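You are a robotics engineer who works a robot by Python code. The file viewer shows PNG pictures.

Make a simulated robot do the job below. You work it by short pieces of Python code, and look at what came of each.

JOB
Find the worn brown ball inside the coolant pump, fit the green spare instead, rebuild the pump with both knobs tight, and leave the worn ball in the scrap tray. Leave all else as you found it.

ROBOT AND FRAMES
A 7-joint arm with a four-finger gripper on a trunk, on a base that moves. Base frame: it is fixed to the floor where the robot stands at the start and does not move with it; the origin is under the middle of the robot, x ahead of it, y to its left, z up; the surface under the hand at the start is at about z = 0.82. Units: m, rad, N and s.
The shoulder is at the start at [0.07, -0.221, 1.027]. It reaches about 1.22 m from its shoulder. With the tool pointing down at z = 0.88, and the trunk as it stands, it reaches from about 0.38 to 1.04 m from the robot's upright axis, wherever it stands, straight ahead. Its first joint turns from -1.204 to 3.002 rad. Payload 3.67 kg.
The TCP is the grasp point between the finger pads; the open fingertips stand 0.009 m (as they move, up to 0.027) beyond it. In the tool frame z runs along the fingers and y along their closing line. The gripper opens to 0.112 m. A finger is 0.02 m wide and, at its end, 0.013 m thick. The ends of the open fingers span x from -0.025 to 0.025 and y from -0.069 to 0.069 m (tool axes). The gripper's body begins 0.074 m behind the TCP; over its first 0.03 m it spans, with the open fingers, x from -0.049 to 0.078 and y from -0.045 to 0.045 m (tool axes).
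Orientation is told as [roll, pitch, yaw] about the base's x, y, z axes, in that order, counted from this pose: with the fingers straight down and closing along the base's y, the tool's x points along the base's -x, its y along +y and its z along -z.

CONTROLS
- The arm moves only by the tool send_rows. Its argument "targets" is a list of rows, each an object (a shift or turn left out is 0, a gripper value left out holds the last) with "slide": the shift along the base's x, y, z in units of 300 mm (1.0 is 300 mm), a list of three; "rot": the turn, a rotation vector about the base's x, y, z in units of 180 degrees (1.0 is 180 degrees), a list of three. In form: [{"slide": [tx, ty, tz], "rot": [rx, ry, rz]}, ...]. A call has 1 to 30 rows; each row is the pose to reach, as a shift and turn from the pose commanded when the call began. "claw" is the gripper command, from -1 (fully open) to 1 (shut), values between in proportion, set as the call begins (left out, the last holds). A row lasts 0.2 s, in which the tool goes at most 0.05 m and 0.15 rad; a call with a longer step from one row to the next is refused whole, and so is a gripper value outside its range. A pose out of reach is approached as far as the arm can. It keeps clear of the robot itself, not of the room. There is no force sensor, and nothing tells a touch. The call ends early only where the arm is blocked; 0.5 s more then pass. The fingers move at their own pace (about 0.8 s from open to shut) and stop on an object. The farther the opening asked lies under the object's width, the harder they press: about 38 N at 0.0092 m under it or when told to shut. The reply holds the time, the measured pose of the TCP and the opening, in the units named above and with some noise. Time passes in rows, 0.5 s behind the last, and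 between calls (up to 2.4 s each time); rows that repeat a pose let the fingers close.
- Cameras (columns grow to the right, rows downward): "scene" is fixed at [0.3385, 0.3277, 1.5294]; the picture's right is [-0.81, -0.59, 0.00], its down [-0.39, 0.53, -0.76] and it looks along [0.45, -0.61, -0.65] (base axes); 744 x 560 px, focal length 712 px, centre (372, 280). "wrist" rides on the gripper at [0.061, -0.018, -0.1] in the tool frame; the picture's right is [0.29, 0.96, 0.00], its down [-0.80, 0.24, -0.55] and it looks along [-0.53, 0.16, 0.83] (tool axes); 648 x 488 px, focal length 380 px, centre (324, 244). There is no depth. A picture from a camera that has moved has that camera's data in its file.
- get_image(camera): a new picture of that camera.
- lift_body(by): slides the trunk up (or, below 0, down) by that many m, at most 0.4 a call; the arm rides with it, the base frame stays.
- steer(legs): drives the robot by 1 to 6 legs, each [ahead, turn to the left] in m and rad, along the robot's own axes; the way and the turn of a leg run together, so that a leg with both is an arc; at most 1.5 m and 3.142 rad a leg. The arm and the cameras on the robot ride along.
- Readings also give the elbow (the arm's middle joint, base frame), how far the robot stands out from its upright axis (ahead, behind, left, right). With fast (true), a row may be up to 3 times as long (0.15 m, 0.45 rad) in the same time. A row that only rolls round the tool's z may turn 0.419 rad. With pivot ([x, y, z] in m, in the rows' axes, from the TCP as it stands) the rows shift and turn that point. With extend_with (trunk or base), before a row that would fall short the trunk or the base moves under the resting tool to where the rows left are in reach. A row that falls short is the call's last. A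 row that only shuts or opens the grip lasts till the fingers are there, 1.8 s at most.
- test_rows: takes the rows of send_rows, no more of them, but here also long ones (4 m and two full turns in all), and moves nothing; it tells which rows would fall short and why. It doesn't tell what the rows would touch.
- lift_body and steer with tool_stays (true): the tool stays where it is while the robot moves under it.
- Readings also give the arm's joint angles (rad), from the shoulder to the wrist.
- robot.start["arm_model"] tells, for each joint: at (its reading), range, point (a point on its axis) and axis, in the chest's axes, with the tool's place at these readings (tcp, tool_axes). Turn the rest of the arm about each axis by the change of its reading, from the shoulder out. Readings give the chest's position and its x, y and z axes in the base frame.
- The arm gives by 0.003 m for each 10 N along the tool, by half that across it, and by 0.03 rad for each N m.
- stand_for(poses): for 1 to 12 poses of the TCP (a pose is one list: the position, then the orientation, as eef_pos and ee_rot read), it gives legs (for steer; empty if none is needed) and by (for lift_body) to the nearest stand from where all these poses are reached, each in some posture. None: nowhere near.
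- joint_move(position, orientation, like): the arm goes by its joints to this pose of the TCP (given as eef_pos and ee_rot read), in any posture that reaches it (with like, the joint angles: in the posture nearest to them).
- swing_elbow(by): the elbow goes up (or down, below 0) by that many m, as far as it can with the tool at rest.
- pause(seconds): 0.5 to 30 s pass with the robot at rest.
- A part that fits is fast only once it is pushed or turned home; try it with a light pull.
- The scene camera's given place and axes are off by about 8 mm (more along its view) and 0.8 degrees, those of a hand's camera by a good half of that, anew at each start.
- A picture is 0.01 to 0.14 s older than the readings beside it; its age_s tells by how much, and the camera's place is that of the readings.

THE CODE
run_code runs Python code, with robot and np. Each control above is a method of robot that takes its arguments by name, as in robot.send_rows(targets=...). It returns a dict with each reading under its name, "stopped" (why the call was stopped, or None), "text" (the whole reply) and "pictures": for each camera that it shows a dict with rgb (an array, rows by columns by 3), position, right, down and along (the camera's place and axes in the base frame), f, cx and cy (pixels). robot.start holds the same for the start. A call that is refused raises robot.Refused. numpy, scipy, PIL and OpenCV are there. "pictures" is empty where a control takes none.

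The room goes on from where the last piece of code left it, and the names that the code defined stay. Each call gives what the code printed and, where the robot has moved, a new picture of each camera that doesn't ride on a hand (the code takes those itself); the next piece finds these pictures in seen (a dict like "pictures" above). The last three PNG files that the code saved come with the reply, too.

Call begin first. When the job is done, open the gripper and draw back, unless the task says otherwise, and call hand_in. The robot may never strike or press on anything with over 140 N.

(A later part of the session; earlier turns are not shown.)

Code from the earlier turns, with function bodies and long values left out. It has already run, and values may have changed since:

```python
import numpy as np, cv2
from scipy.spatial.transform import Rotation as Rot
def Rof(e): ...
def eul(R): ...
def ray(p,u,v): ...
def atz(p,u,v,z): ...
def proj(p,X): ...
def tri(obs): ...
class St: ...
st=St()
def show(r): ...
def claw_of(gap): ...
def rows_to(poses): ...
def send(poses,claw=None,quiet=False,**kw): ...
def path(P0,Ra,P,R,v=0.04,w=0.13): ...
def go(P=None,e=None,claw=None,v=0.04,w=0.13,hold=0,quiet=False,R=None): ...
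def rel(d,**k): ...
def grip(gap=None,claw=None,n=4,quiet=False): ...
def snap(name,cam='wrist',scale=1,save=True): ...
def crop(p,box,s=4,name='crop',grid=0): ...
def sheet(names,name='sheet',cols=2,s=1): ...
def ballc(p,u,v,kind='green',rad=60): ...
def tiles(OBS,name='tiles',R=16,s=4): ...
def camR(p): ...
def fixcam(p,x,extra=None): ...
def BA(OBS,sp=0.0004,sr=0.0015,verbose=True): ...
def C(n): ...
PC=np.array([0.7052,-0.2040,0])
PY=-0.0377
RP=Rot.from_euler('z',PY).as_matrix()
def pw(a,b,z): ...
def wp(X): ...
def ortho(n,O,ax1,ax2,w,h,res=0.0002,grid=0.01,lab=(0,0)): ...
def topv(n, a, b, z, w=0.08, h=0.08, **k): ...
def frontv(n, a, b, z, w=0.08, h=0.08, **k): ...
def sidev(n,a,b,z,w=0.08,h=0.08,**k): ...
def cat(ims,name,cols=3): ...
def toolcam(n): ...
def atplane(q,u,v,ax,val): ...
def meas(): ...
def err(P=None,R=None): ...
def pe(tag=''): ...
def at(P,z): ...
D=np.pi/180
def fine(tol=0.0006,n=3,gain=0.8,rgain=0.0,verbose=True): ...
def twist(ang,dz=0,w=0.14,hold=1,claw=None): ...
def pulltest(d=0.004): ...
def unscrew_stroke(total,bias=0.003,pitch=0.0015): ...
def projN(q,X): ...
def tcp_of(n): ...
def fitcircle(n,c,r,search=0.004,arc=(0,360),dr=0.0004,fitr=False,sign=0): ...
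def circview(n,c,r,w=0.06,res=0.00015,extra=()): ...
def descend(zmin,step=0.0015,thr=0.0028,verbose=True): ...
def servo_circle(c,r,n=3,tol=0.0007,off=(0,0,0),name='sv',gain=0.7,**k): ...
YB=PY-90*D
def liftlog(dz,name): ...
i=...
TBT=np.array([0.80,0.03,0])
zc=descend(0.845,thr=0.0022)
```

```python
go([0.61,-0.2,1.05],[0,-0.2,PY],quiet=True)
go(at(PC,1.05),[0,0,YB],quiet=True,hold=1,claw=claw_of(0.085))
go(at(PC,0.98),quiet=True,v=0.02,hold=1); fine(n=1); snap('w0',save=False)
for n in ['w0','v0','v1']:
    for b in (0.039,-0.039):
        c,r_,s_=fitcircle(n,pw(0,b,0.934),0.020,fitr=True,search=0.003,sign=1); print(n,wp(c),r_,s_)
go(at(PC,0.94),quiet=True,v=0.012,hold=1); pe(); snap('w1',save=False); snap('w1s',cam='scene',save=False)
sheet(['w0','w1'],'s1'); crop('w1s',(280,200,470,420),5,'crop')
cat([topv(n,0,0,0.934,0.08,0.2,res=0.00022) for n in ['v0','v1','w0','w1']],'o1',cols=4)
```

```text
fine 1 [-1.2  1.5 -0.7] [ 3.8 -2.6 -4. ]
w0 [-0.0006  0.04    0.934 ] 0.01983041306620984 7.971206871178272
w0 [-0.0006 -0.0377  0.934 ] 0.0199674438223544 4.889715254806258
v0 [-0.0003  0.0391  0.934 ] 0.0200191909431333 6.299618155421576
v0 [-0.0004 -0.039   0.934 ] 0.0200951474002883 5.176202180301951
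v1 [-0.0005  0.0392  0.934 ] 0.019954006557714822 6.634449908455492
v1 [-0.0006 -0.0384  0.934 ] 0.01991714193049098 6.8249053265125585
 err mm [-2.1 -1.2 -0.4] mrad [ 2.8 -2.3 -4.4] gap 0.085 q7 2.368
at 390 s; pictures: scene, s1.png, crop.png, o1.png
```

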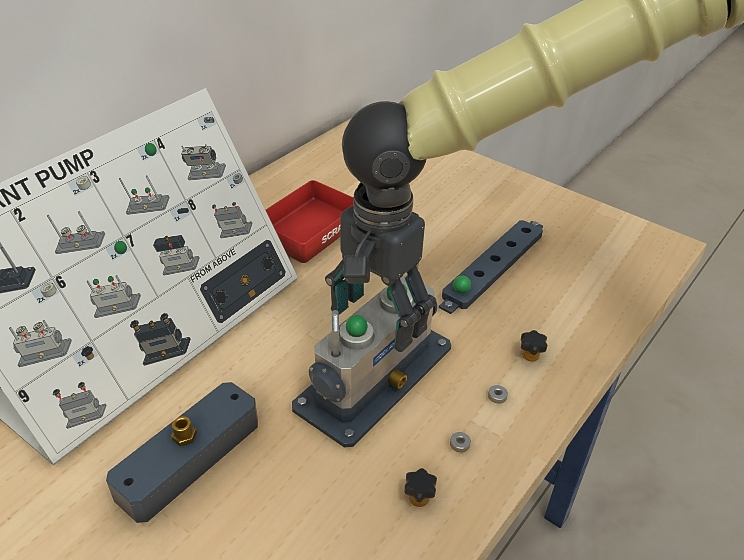

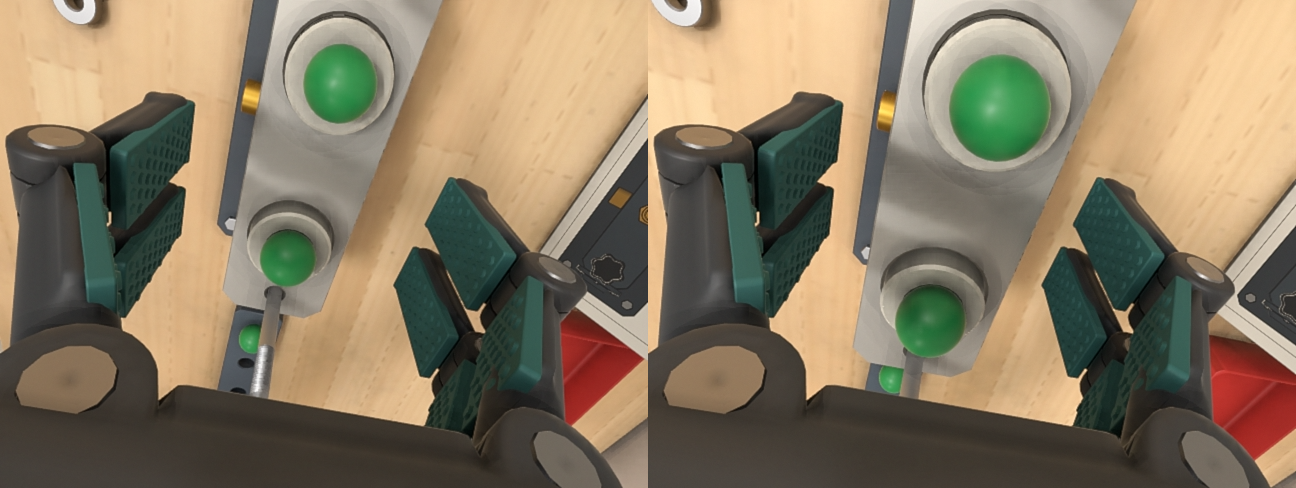

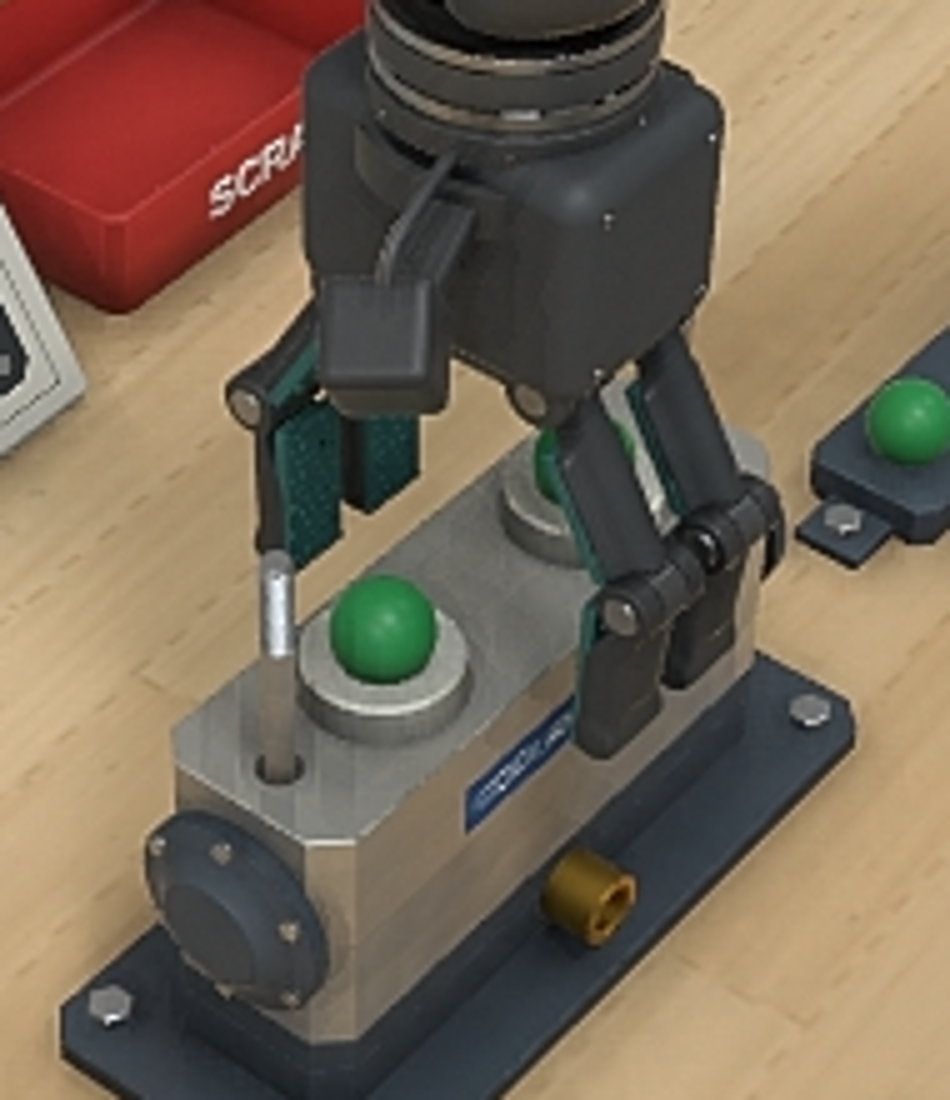

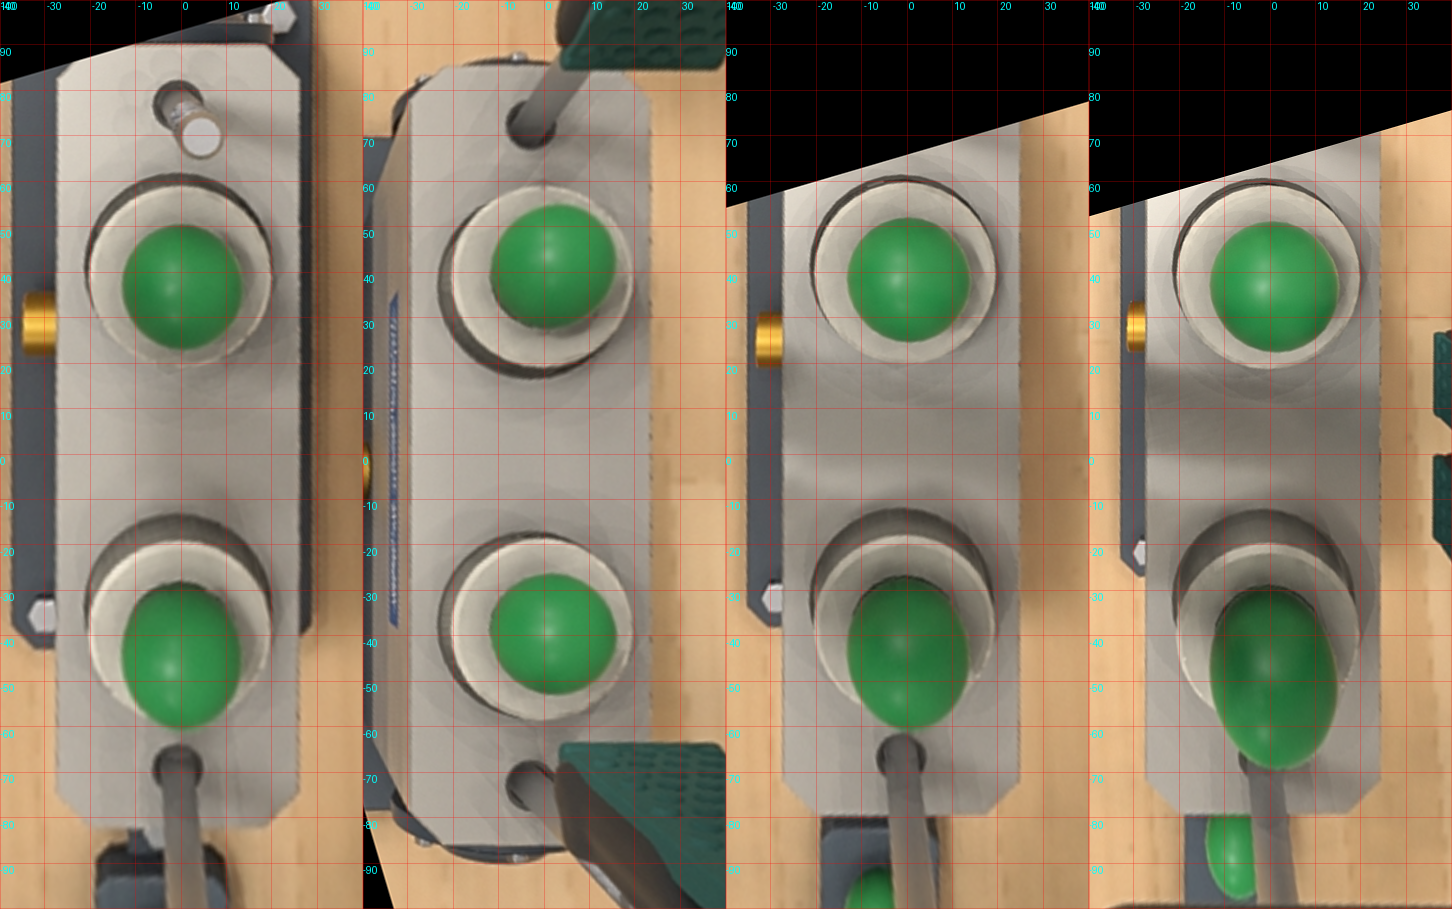

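```python
cc,rr,P=servo_circle(pw(0,0.039,0.934),0.020,off=(0.039,0,0),name='w2',search=0.003,sign=1,n=2)
go(at(PC,0.921),quiet=True,v=0.006,hold=1); pe()
cc,rr,P=servo_circle(pw(0,0.039,0.934),0.020,off=(0.039,0,0),name='w2',search=0.003,sign=1,n=2)
grip(0.064,n=2,quiet=True); grip(claw=1,n=3); pe('grip'); snap('bd0',save=False); snap('bd0s',cam='scene',save=False)
for i,dz in enumerate([0.004,0.008,0.015]):
    a=liftlog(dz,f'bd{i+1}')
    if a[2]<-0.006: break
crop(f'bd{i+1}s',(280,200,470,440),5,'crop'); sheet(['bd0',f'bd{i+1}'],'s1')
```

```text
servo 0 off mm [1.35 1.39] c [ 0.7061 -0.1649  0.934 ] r 0.0200 s 8.1 z 0.9396
 servo 1 off mm [-0.09 -0.6 ] c [ 0.7078 -0.1657  0.934 ] r 0.0200 s 8.0 z 0.9390
 err mm [ 0.3 -0.2 -1.4] mrad [ 2.2 -0.8 -2.3] gap 0.085 q7 2.374
 servo 0 off mm [-0.23 -0.34] c [ 0.7069 -0.1655  0.934 ] r 0.0200 s 7.7 z 0.9196
t 393.3 pos [0.7036, -0.204, 0.9202] rot [-0.001, 0.005, -1.609] gap 0.0559 stop None q [2.47, 0.553, 0.564, 1.89, -0.899, -1.045, 2.368]
grip err mm [-0.4 -0.3 -1.2] mrad [ 3.6  2.3 -0.2] gap 0.0559 q7 2.368
bd1 z 0.9250 err mm [ 1.1 -0.4 -5.2] mrad [ 5.5  3.2 -1.8] gap 0.0559 q7 2.367
bd2 z 0.9330 err mm [ 0.7 -0.7 -0.5] mrad [ 3.2  2.2 -1.9] gap 0.0559 q7 2.365
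bd3 z 0.9480 err mm [ 0.4  0.2 -1.4] mrad [ 5.1  4.  -2.2] gap 0.0559 q7 2.356
at 396 s; pictures: scene, crop.png, s1.png
```

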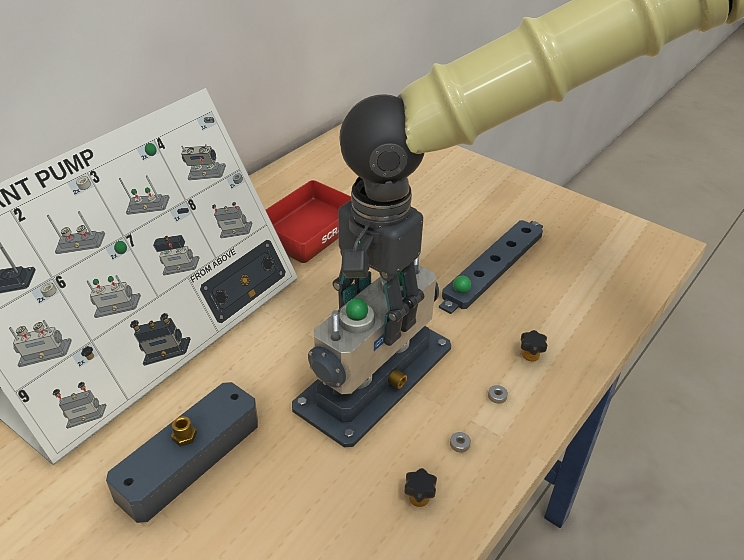

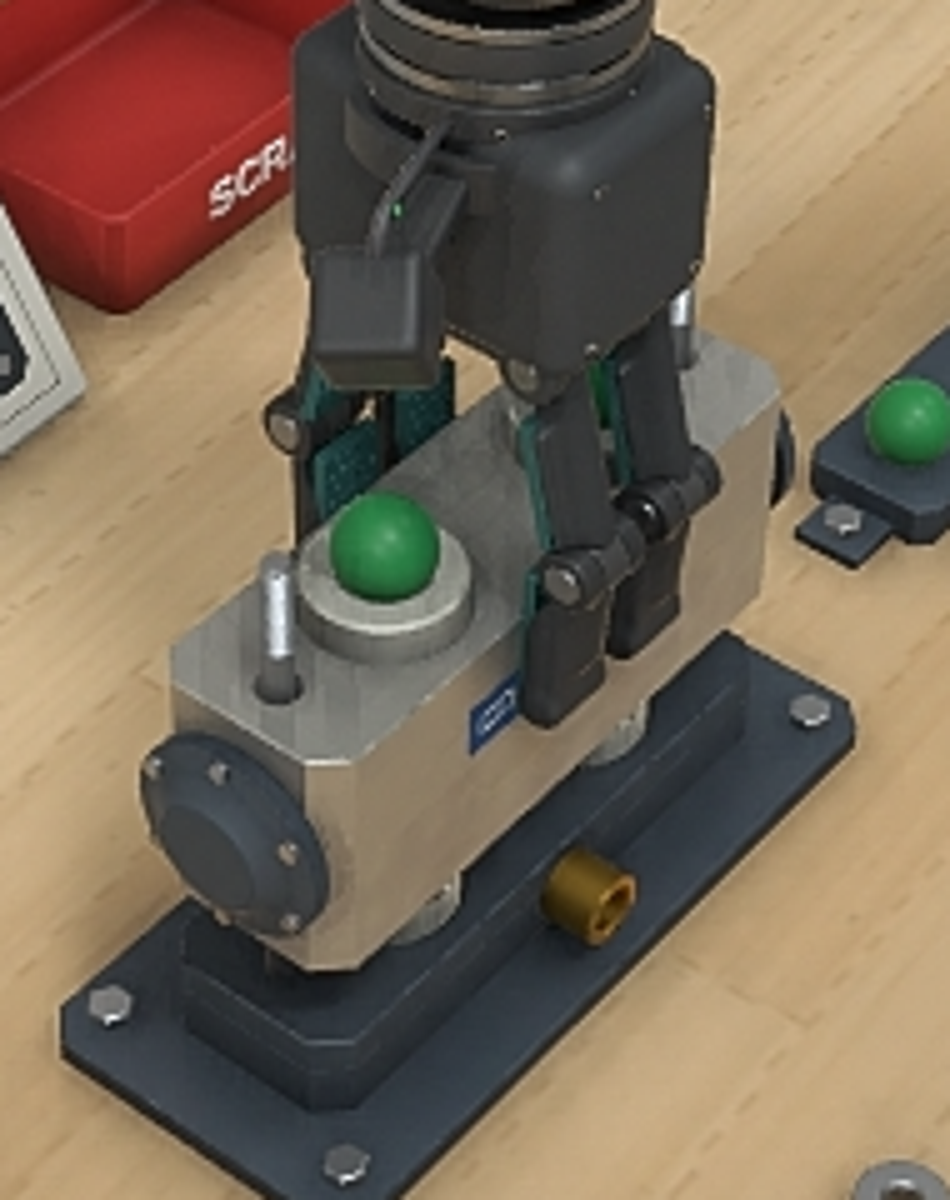

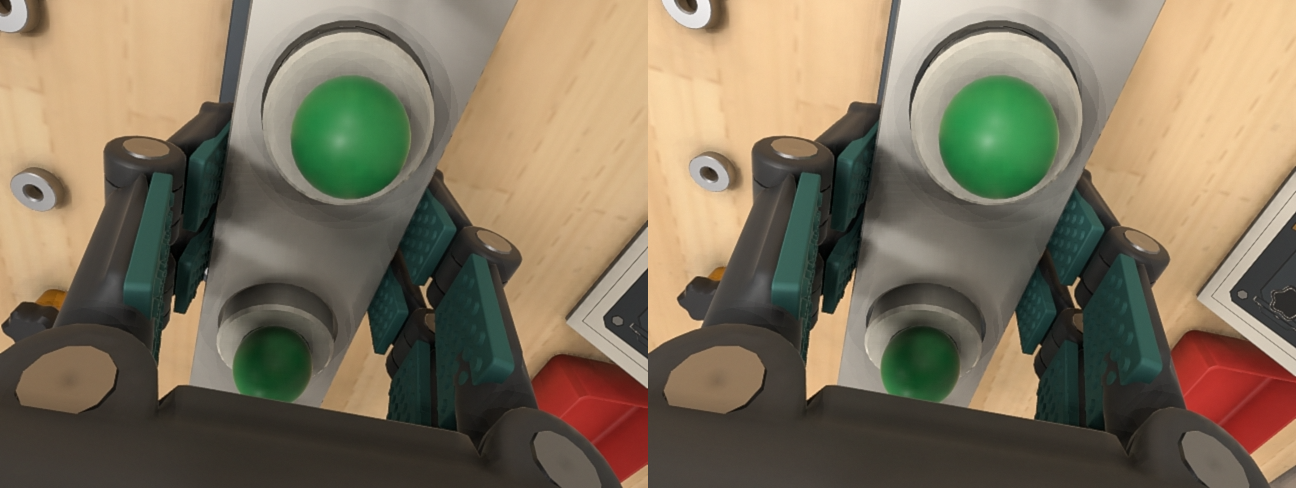

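```python
for i,dz in enumerate([0.03,0.03,0.03,0.015,0.008,0.008,0.02]):
    a=liftlog(dz,f'bd{i+4}')
    if a[2]<-0.006: break
crop(f'bd{i+4}s',(280,160,470,440),5,'crop'); sheet(['bd7','bd8','bd9','bd10'],'s1')
```

```text
bd4 z 0.9780 err mm [-0.6  0.4 -0.9] mrad [ 5.3  3.3 -1.6] gap 0.0559 q7 2.34
bd5 z 1.0080 err mm [-0.1  0.7 -1.2] mrad [ 4.6  1.2 -0.9] gap 0.0559 q7 2.328
bd6 z 1.0380 err mm [-1.8  0.3  0.5] mrad [ 4.8  2.6 -3.5] gap 0.0559 q7 2.313
bd7 z 1.0530 err mm [-0.2  0.8 -1.5] mrad [ 6.1  1.6 -3.1] gap 0.0559 q7 2.304
bd8 z 1.0610 err mm [ 0.2  1.5 -1. ] mrad [ 5.   4.3 -2.2] gap 0.0559 q7 2.297
bd9 z 1.0690 err mm [-0.7 -0.2 -0.3] mrad [ 3.1  1.8 -1.4] gap 0.0559 q7 2.299
bd10 z 1.0890 err mm [-0.6 -0.6 -0.5] mrad [ 5.7  3.1 -3.3] gap 0.0559 q7 2.283
at 406 s; pictures: scene, crop.png, s1.png
```

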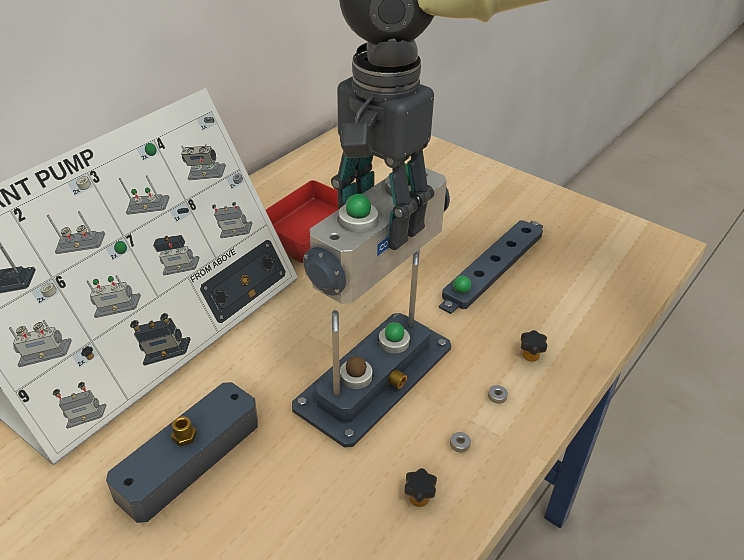

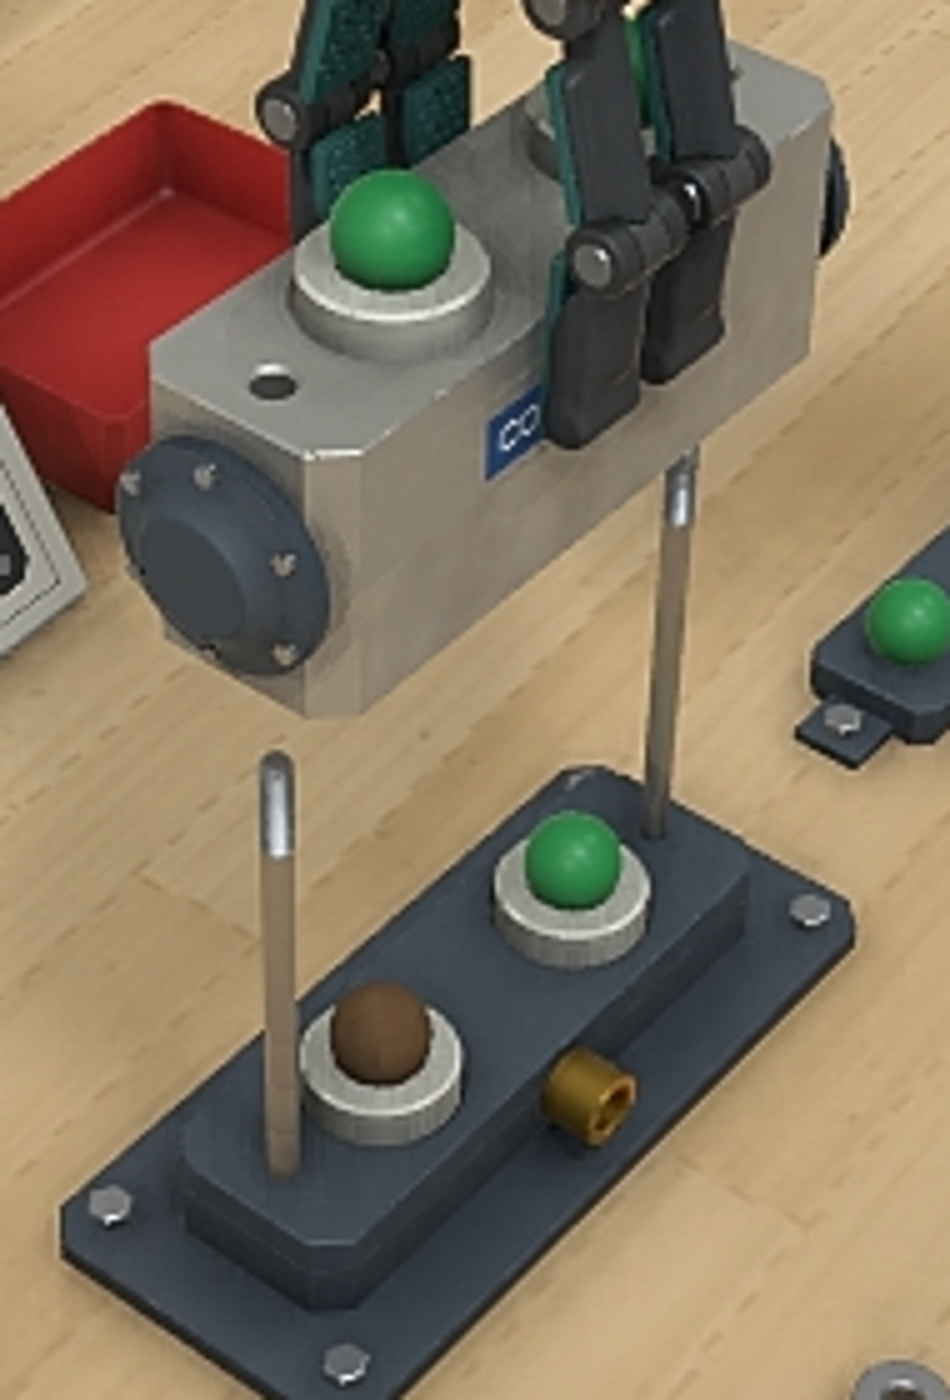

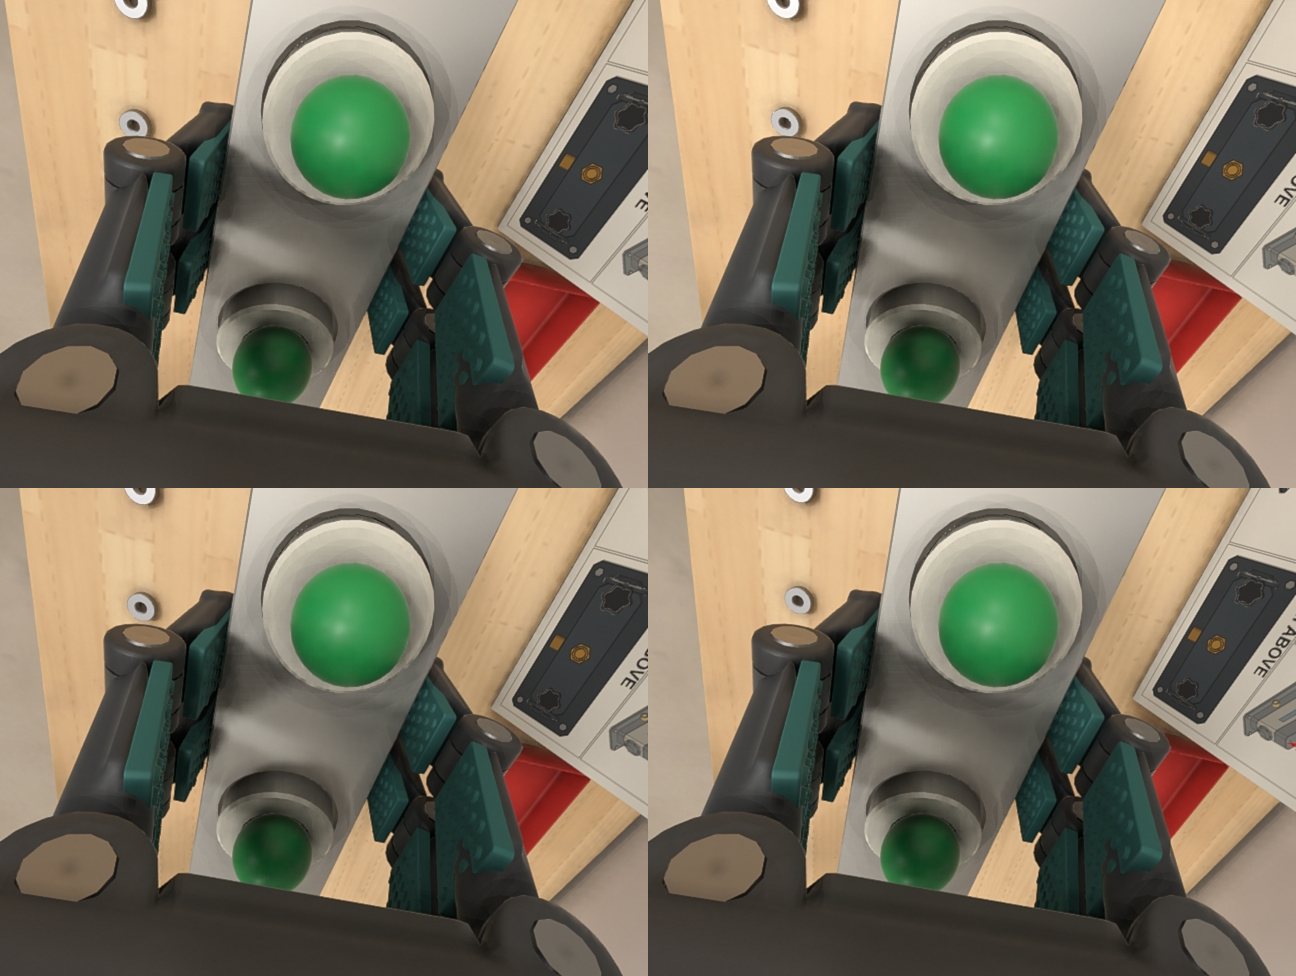

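```python
def smooth(P,vmax=0.018,quiet=True):
    P=np.array(P,float); L=np.linalg.norm(P-st.p); n=int(min(29,max(3,np.ceil(L/vmax*1.57))))
    s=(1-np.cos(np.pi*np.arange(1,n+1)/n))/2
    return send([(st.p+(P-st.p)*k,st.R) for k in s]+[(P,st.R)],quiet=quiet)
BDT=np.array([0.665,0.04,0])
smooth(at(BDT,1.089)); snap('x0',save=False); smooth(at(BDT,0.897)); a,b=pe()
zc=descend(0.878,thr=0.0022); print(zc); pe(); snap('x1',save=False)
sheet(['x0','x1'],'s1')
```

```text
err mm [-0.   0.6 -2.5] mrad [ 5.3  3.7 -0.5] gap 0.0559 q7 2.63
[(0.8955, 0.8933, 0.8928), (0.894, 0.8913, 0.8913), (0.8925, 0.891, 0.8909), (0.891, 0.8906, 0.8896), (0.8895, 0.8878, 0.8899), (0.888, 0.8867, 0.8882), (0.8865, 0.8856, 0.8862), (0.885, 0.8856, 0.8861)]
0.8856091586926875
 err mm [-1.   1.1  0.6] mrad [ 2.6  1.9 -3.2] gap 0.0559 q7 2.632
at 419 s; pictures: scene, s1.png
```

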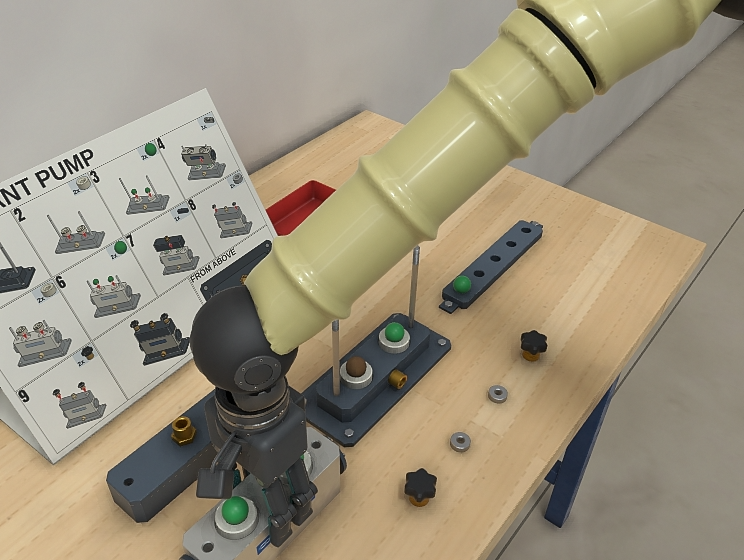

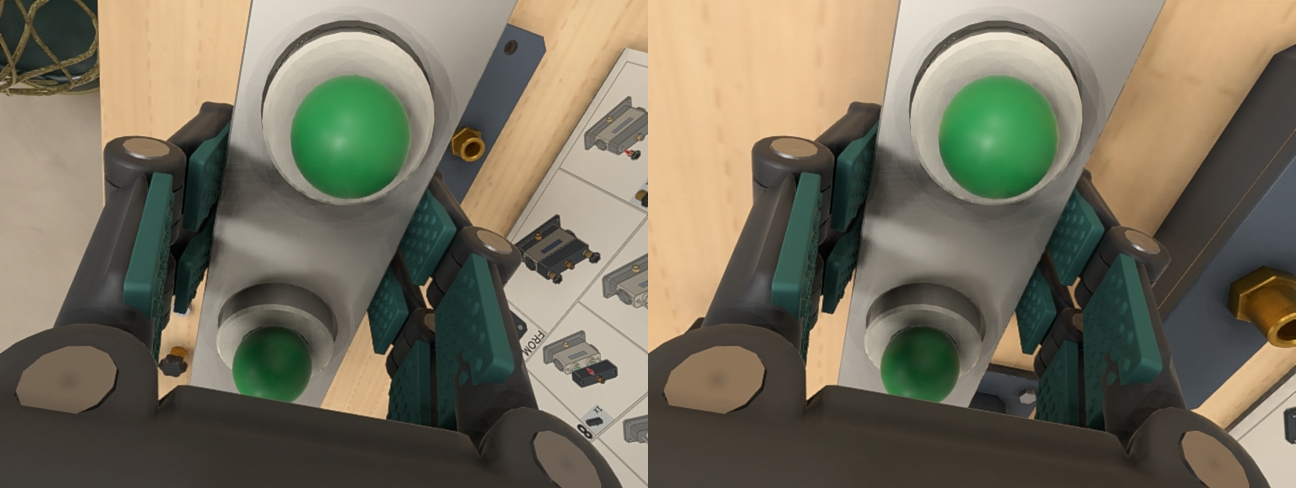

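```python
go(at(BDT,0.886),quiet=True,hold=1); grip(0.062,n=2,quiet=True); grip(0.085,n=2,quiet=True); snap('x2',save=False)
go(at(BDT,0.97),quiet=True,v=0.015); snap('x3',save=False); go(at(BDT,1.1),quiet=True,claw=claw_of(0.038))
qS=C('S'); G=np.array([0.60,-0.06,1.20]) # where the middle of the gripper body should be
vd=G-qS['position']; vd/=np.linalg.norm(vd); zt=np.array([0,0,-1.]); zt-=vd*(zt@vd); zt/=np.linalg.norm(zt)
Ra=np.c_[np.cross(-vd,zt),-vd,zt]   # tool y points to the camera
Rb=np.c_[-vd,np.cross(zt,-vd),zt]   # tool x points to the camera
Pg=G+zt*0.07
print(eul(Ra),eul(Rb),Pg,np.linalg.det(Ra),np.linalg.det(Rb),proj(qS,G))
print(robot.test_rows(targets=rows_to([(Pg,Rb),(Pg,Ra)]))['text'])
sheet(['x2','x3'],'s1')
```

```text
[0.6212 0.     0.5968] [ 0.      0.6212 -0.974 ] [ 0.5771 -0.0263  1.1431] 1.0 0.9999999999999999 [385.475  219.1172]
every row is in reach
at 425 s; pictures: scene, s1.png
```

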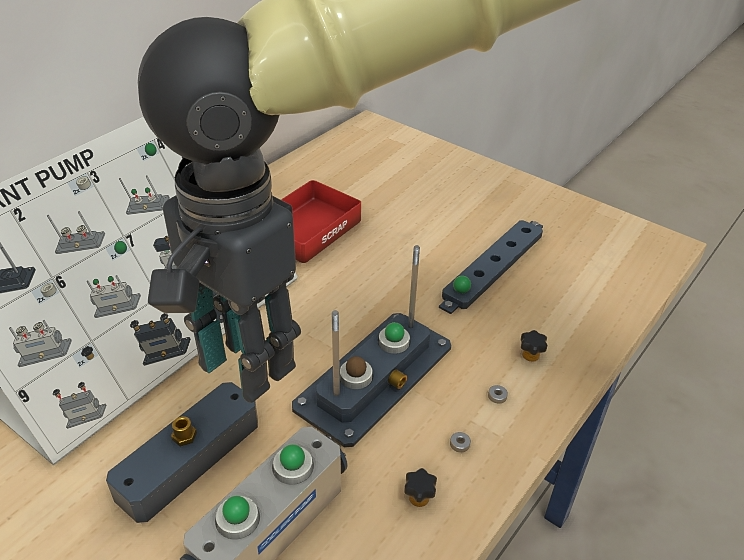

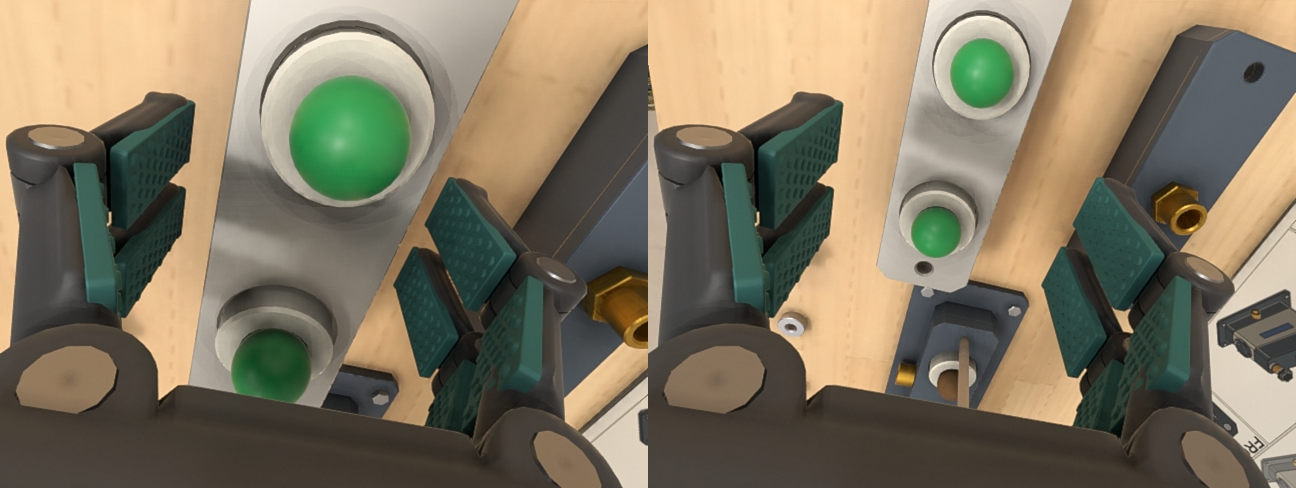

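```python
def toolview(n,ax,off=0,res=0.0003):
    Pt,Rt=TP[n]
    return ortho(n,Pt+Rt@(np.array([0,0,-0.075])+np.eye(3)[1-ax]*off),Rt[:,ax],-Rt[:,2],0.24,0.24,res=res,lab=(0,0.075))
TP={}
go(Pg,R=Rb,quiet=True,hold=2); snap('gb',cam='scene',save=False); TP['gb']=meas(); print(st.last['joint angles'])
go(Pg,R=Ra,quiet=True,hold=2); snap('ga',cam='scene',save=False); TP['ga']=meas(); print(st.last['joint angles'])
toolview('ga',0).save('o1.png'); toolview('gb',1).save('o2.png')
```

```text
[2.375, 0.688, 1.134, 1.859, -0.375, -1.293, 1.902]
[2.086, 0.74, 1.517, 1.859, -0.595, -1.412, 0.552]
at 431 s; pictures: scene, o1.png, o2.png
```

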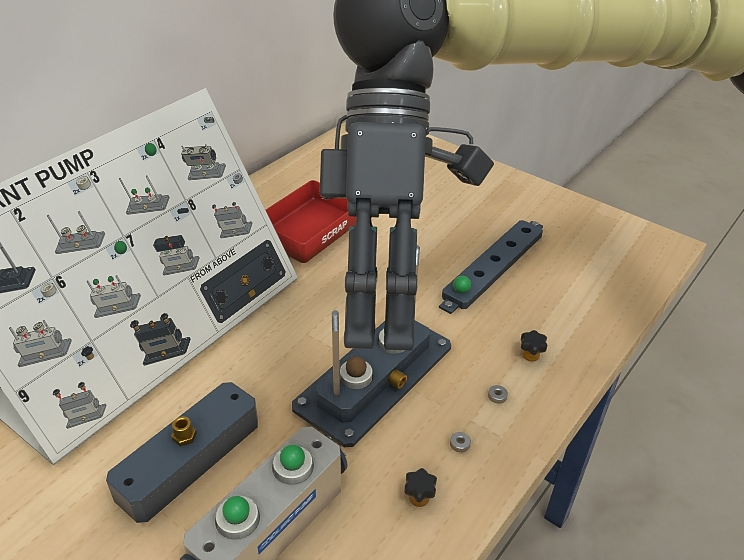

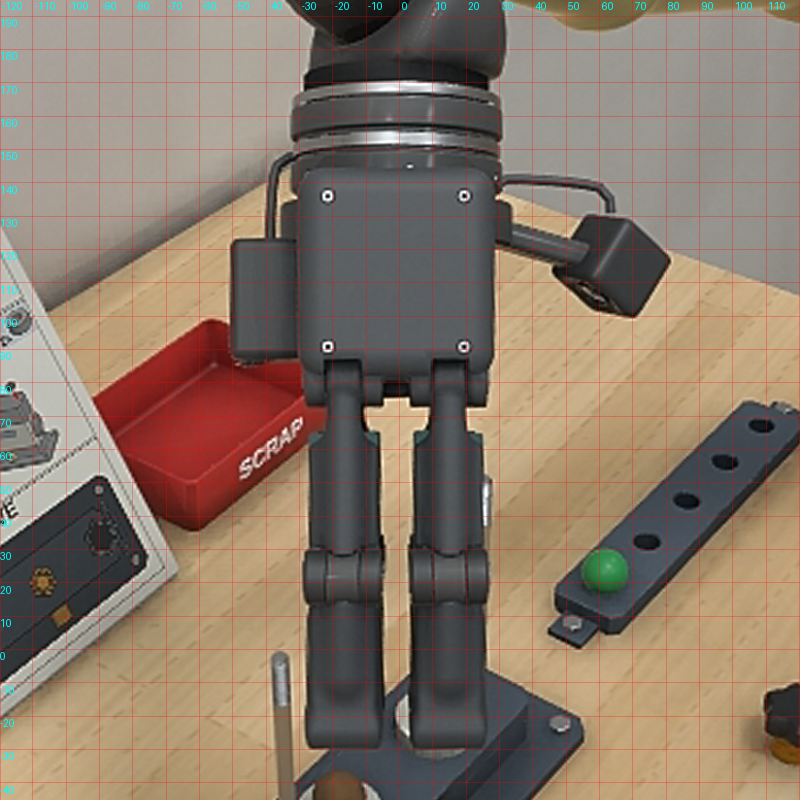

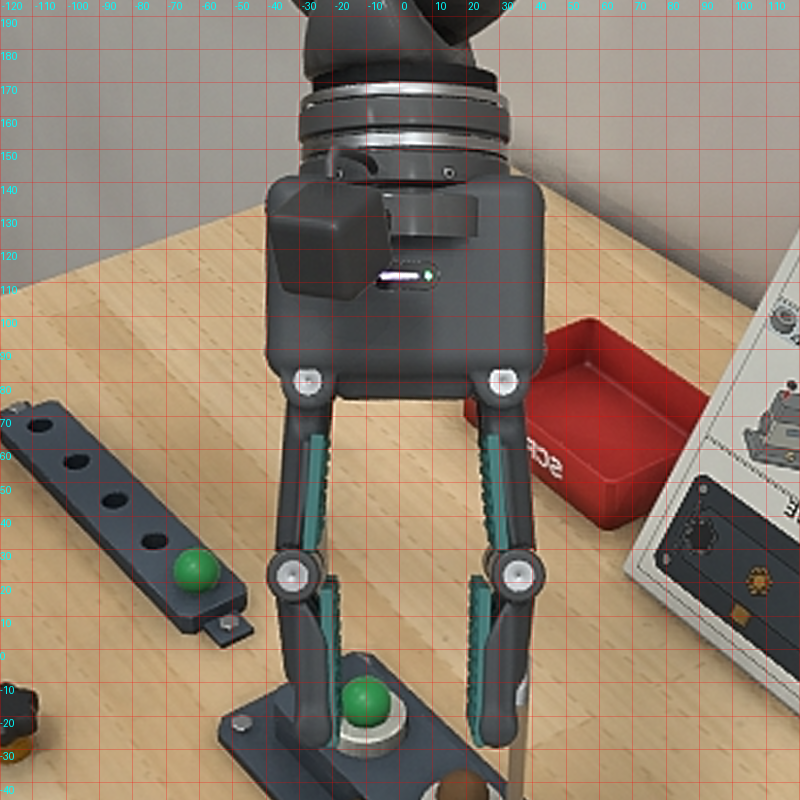

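```python
RB=Rot.from_rotvec(RP[:,0]*2*D).as_matrix()@Rof([0,0,YB]); print('tool z in pump frame',RP.T@RB[:,2],'tool x',RP.T@RB[:,0])
go([0.65,-0.12,1.12],[0,0,-0.6],quiet=True)
go(pw(0,0.030,1.05),R=RB,quiet=True,hold=1,claw=claw_of(0.042)); fine(n=1); snap('y0',save=False)
go(pw(0,0.030,0.96),quiet=True,v=0.012,hold=1); pe(); snap('y1',scale=2); snap('y1s',cam='scene',save=False)
for n in ['y0','y1']:
    for b in (0.039,-0.039):
        c,r_,s_=fitcircle(n,pw(0,b,0.863),0.020,fitr=True,search=0.003,sign=1); print(n,wp(c),r_,s_)
crop('y1s',(280,200,470,440),5,'crop'); cat([topv(n,0,0,0.863,0.08,0.2,res=0.00022) for n in ['y0','y1']],'o1',cols=4)
```

```text
tool z in pump frame [-0.      0.0349 -0.9994] tool x [-0.      0.9994  0.0349]
fine 1 [ 0.1 -0.1 -0.5] [2.4 1.8 1.5]
 err mm [0.  1.1 2.4] mrad [2.4 4.2 0.8] gap 0.0422 q7 2.477
y0 [0.0008 0.0388 0.863 ] 0.020124753461194595 7.900649071527289
y0 [ 0.0008 -0.0394  0.863 ] 0.02018353501128613 6.9828592083413525
y1 [0.0004 0.038  0.863 ] 0.020251964283786388 7.291275535511441
y1 [ 0.0004 -0.0408  0.863 ] 0.020358002808567165 6.782749448231607
at 438 s; pictures: scene, y1.png, crop.png, o1.png
```

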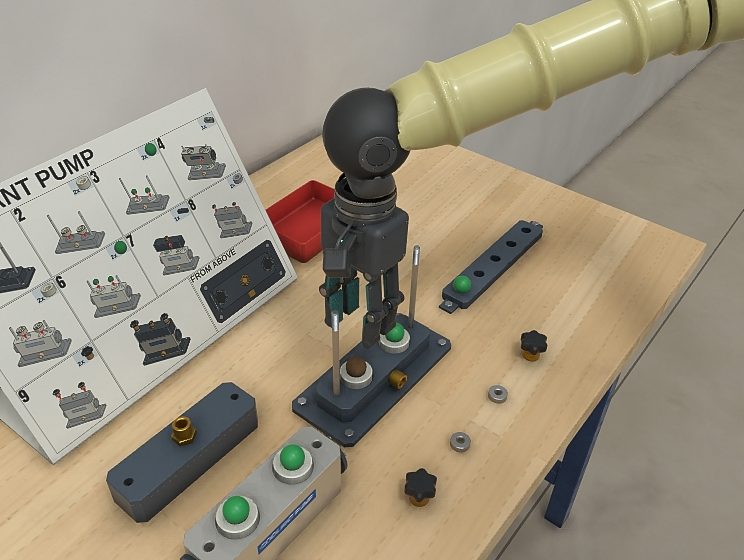

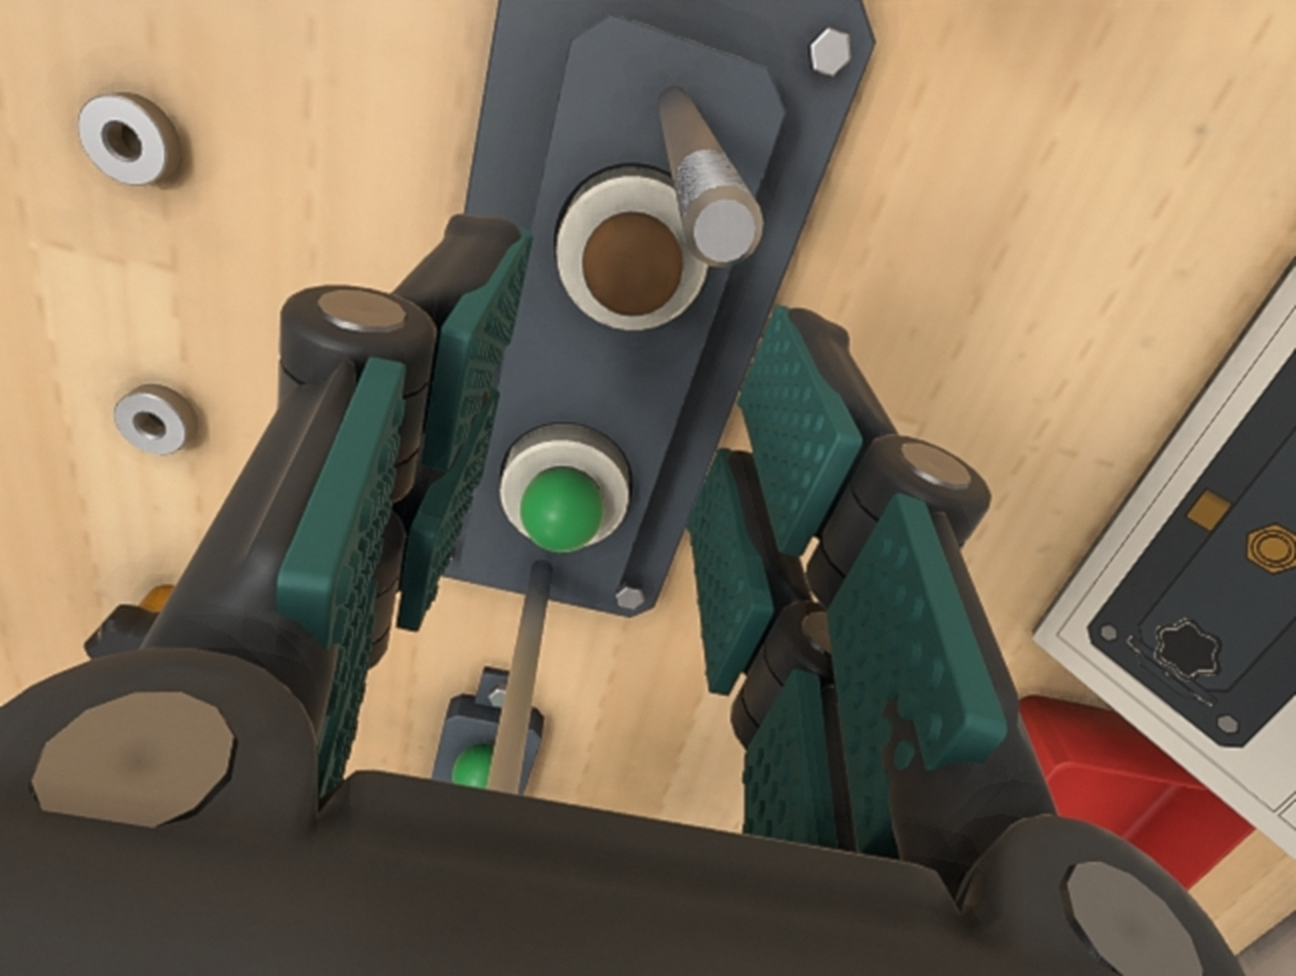

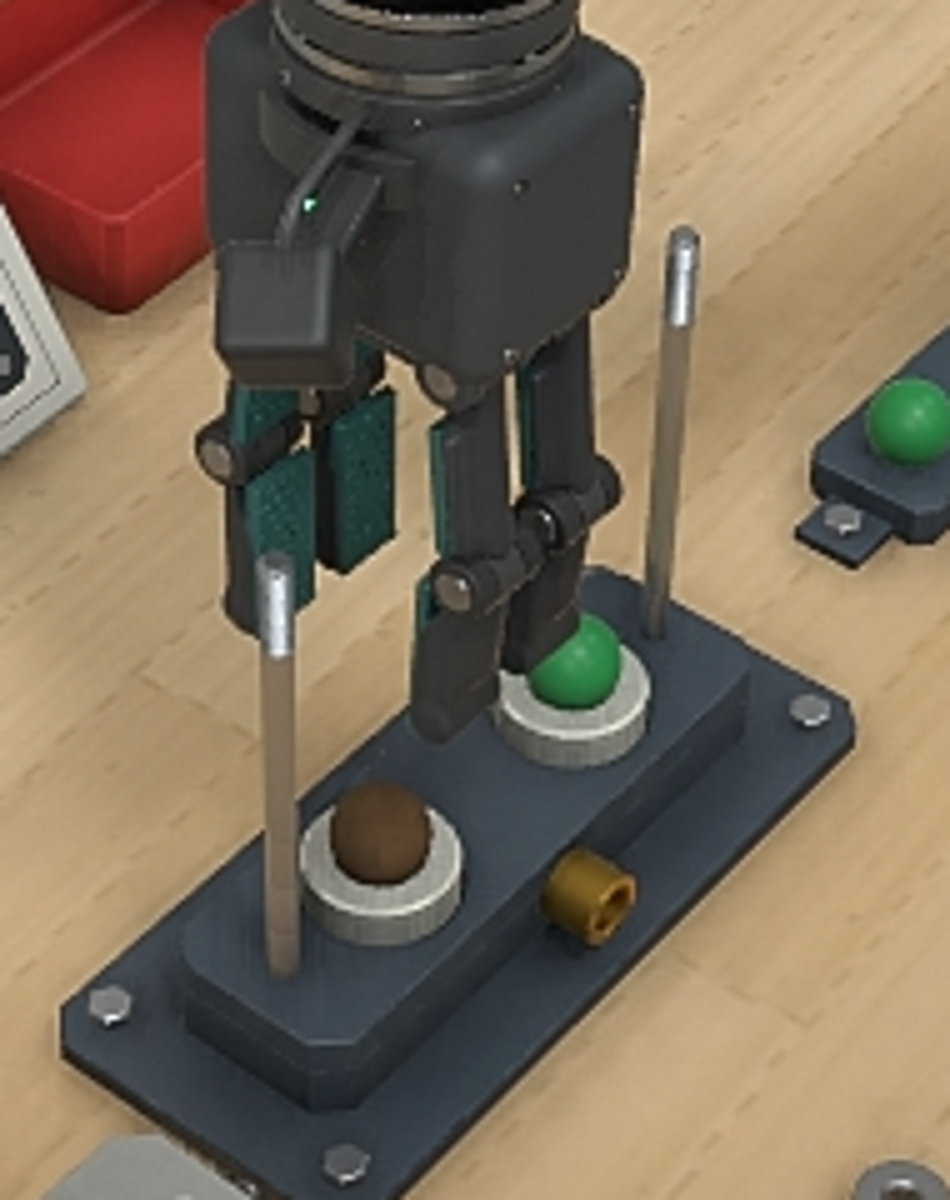

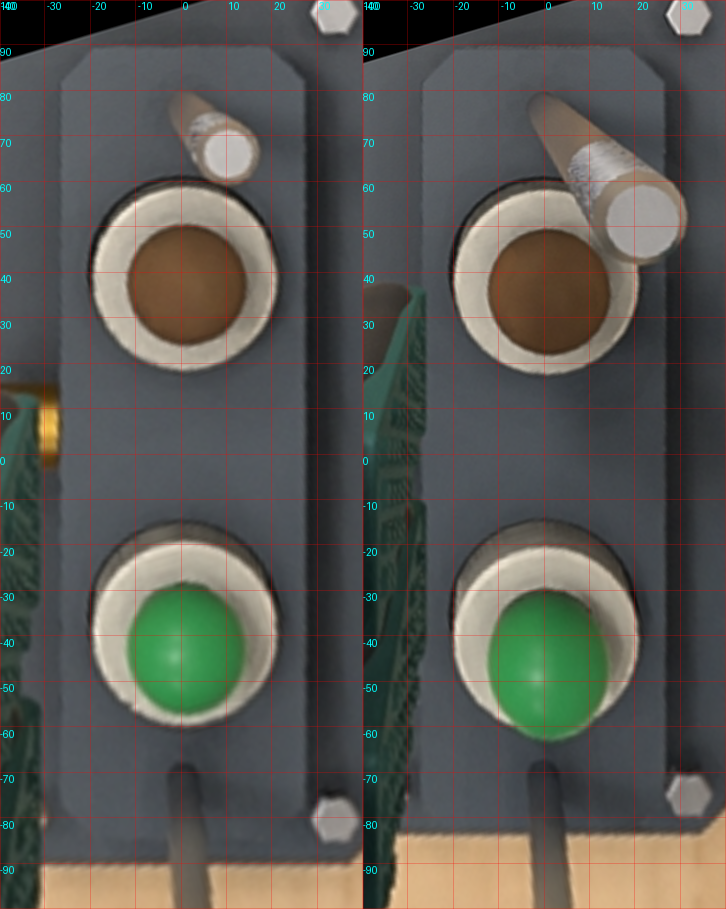

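```python
go(pw(0,0.034,0.915),quiet=True,v=0.008,hold=1); pe(); snap('y2',save=False)
go(pw(0,0.0378,0.904),quiet=True,v=0.005,hold=1); pe()
cc,rr,P=servo_circle(pw(0,0.039,0.8635),0.020,off=(0,0,0.02),name='y3',search=0.003,sign=1,n=2,fitr=True)
snap('y3s',cam='scene',save=False); crop('y3s',(280,240,470,440),5,'crop'); sheet(['y2','y3'],'s1')
```

```text
err mm [0.6 0.2 1.1] mrad [2.3 3.  1.7] gap 0.0422 q7 2.499
 err mm [0.2 1.2 0.1] mrad [1.8 4.5 0.2] gap 0.0422 q7 2.513
 servo 0 off mm [-0.27 -0.34] c [ 0.7065 -0.1646  0.8635] r 0.0200 s 5.1 z 0.9041
at 441 s; pictures: scene, crop.png, s1.png
```

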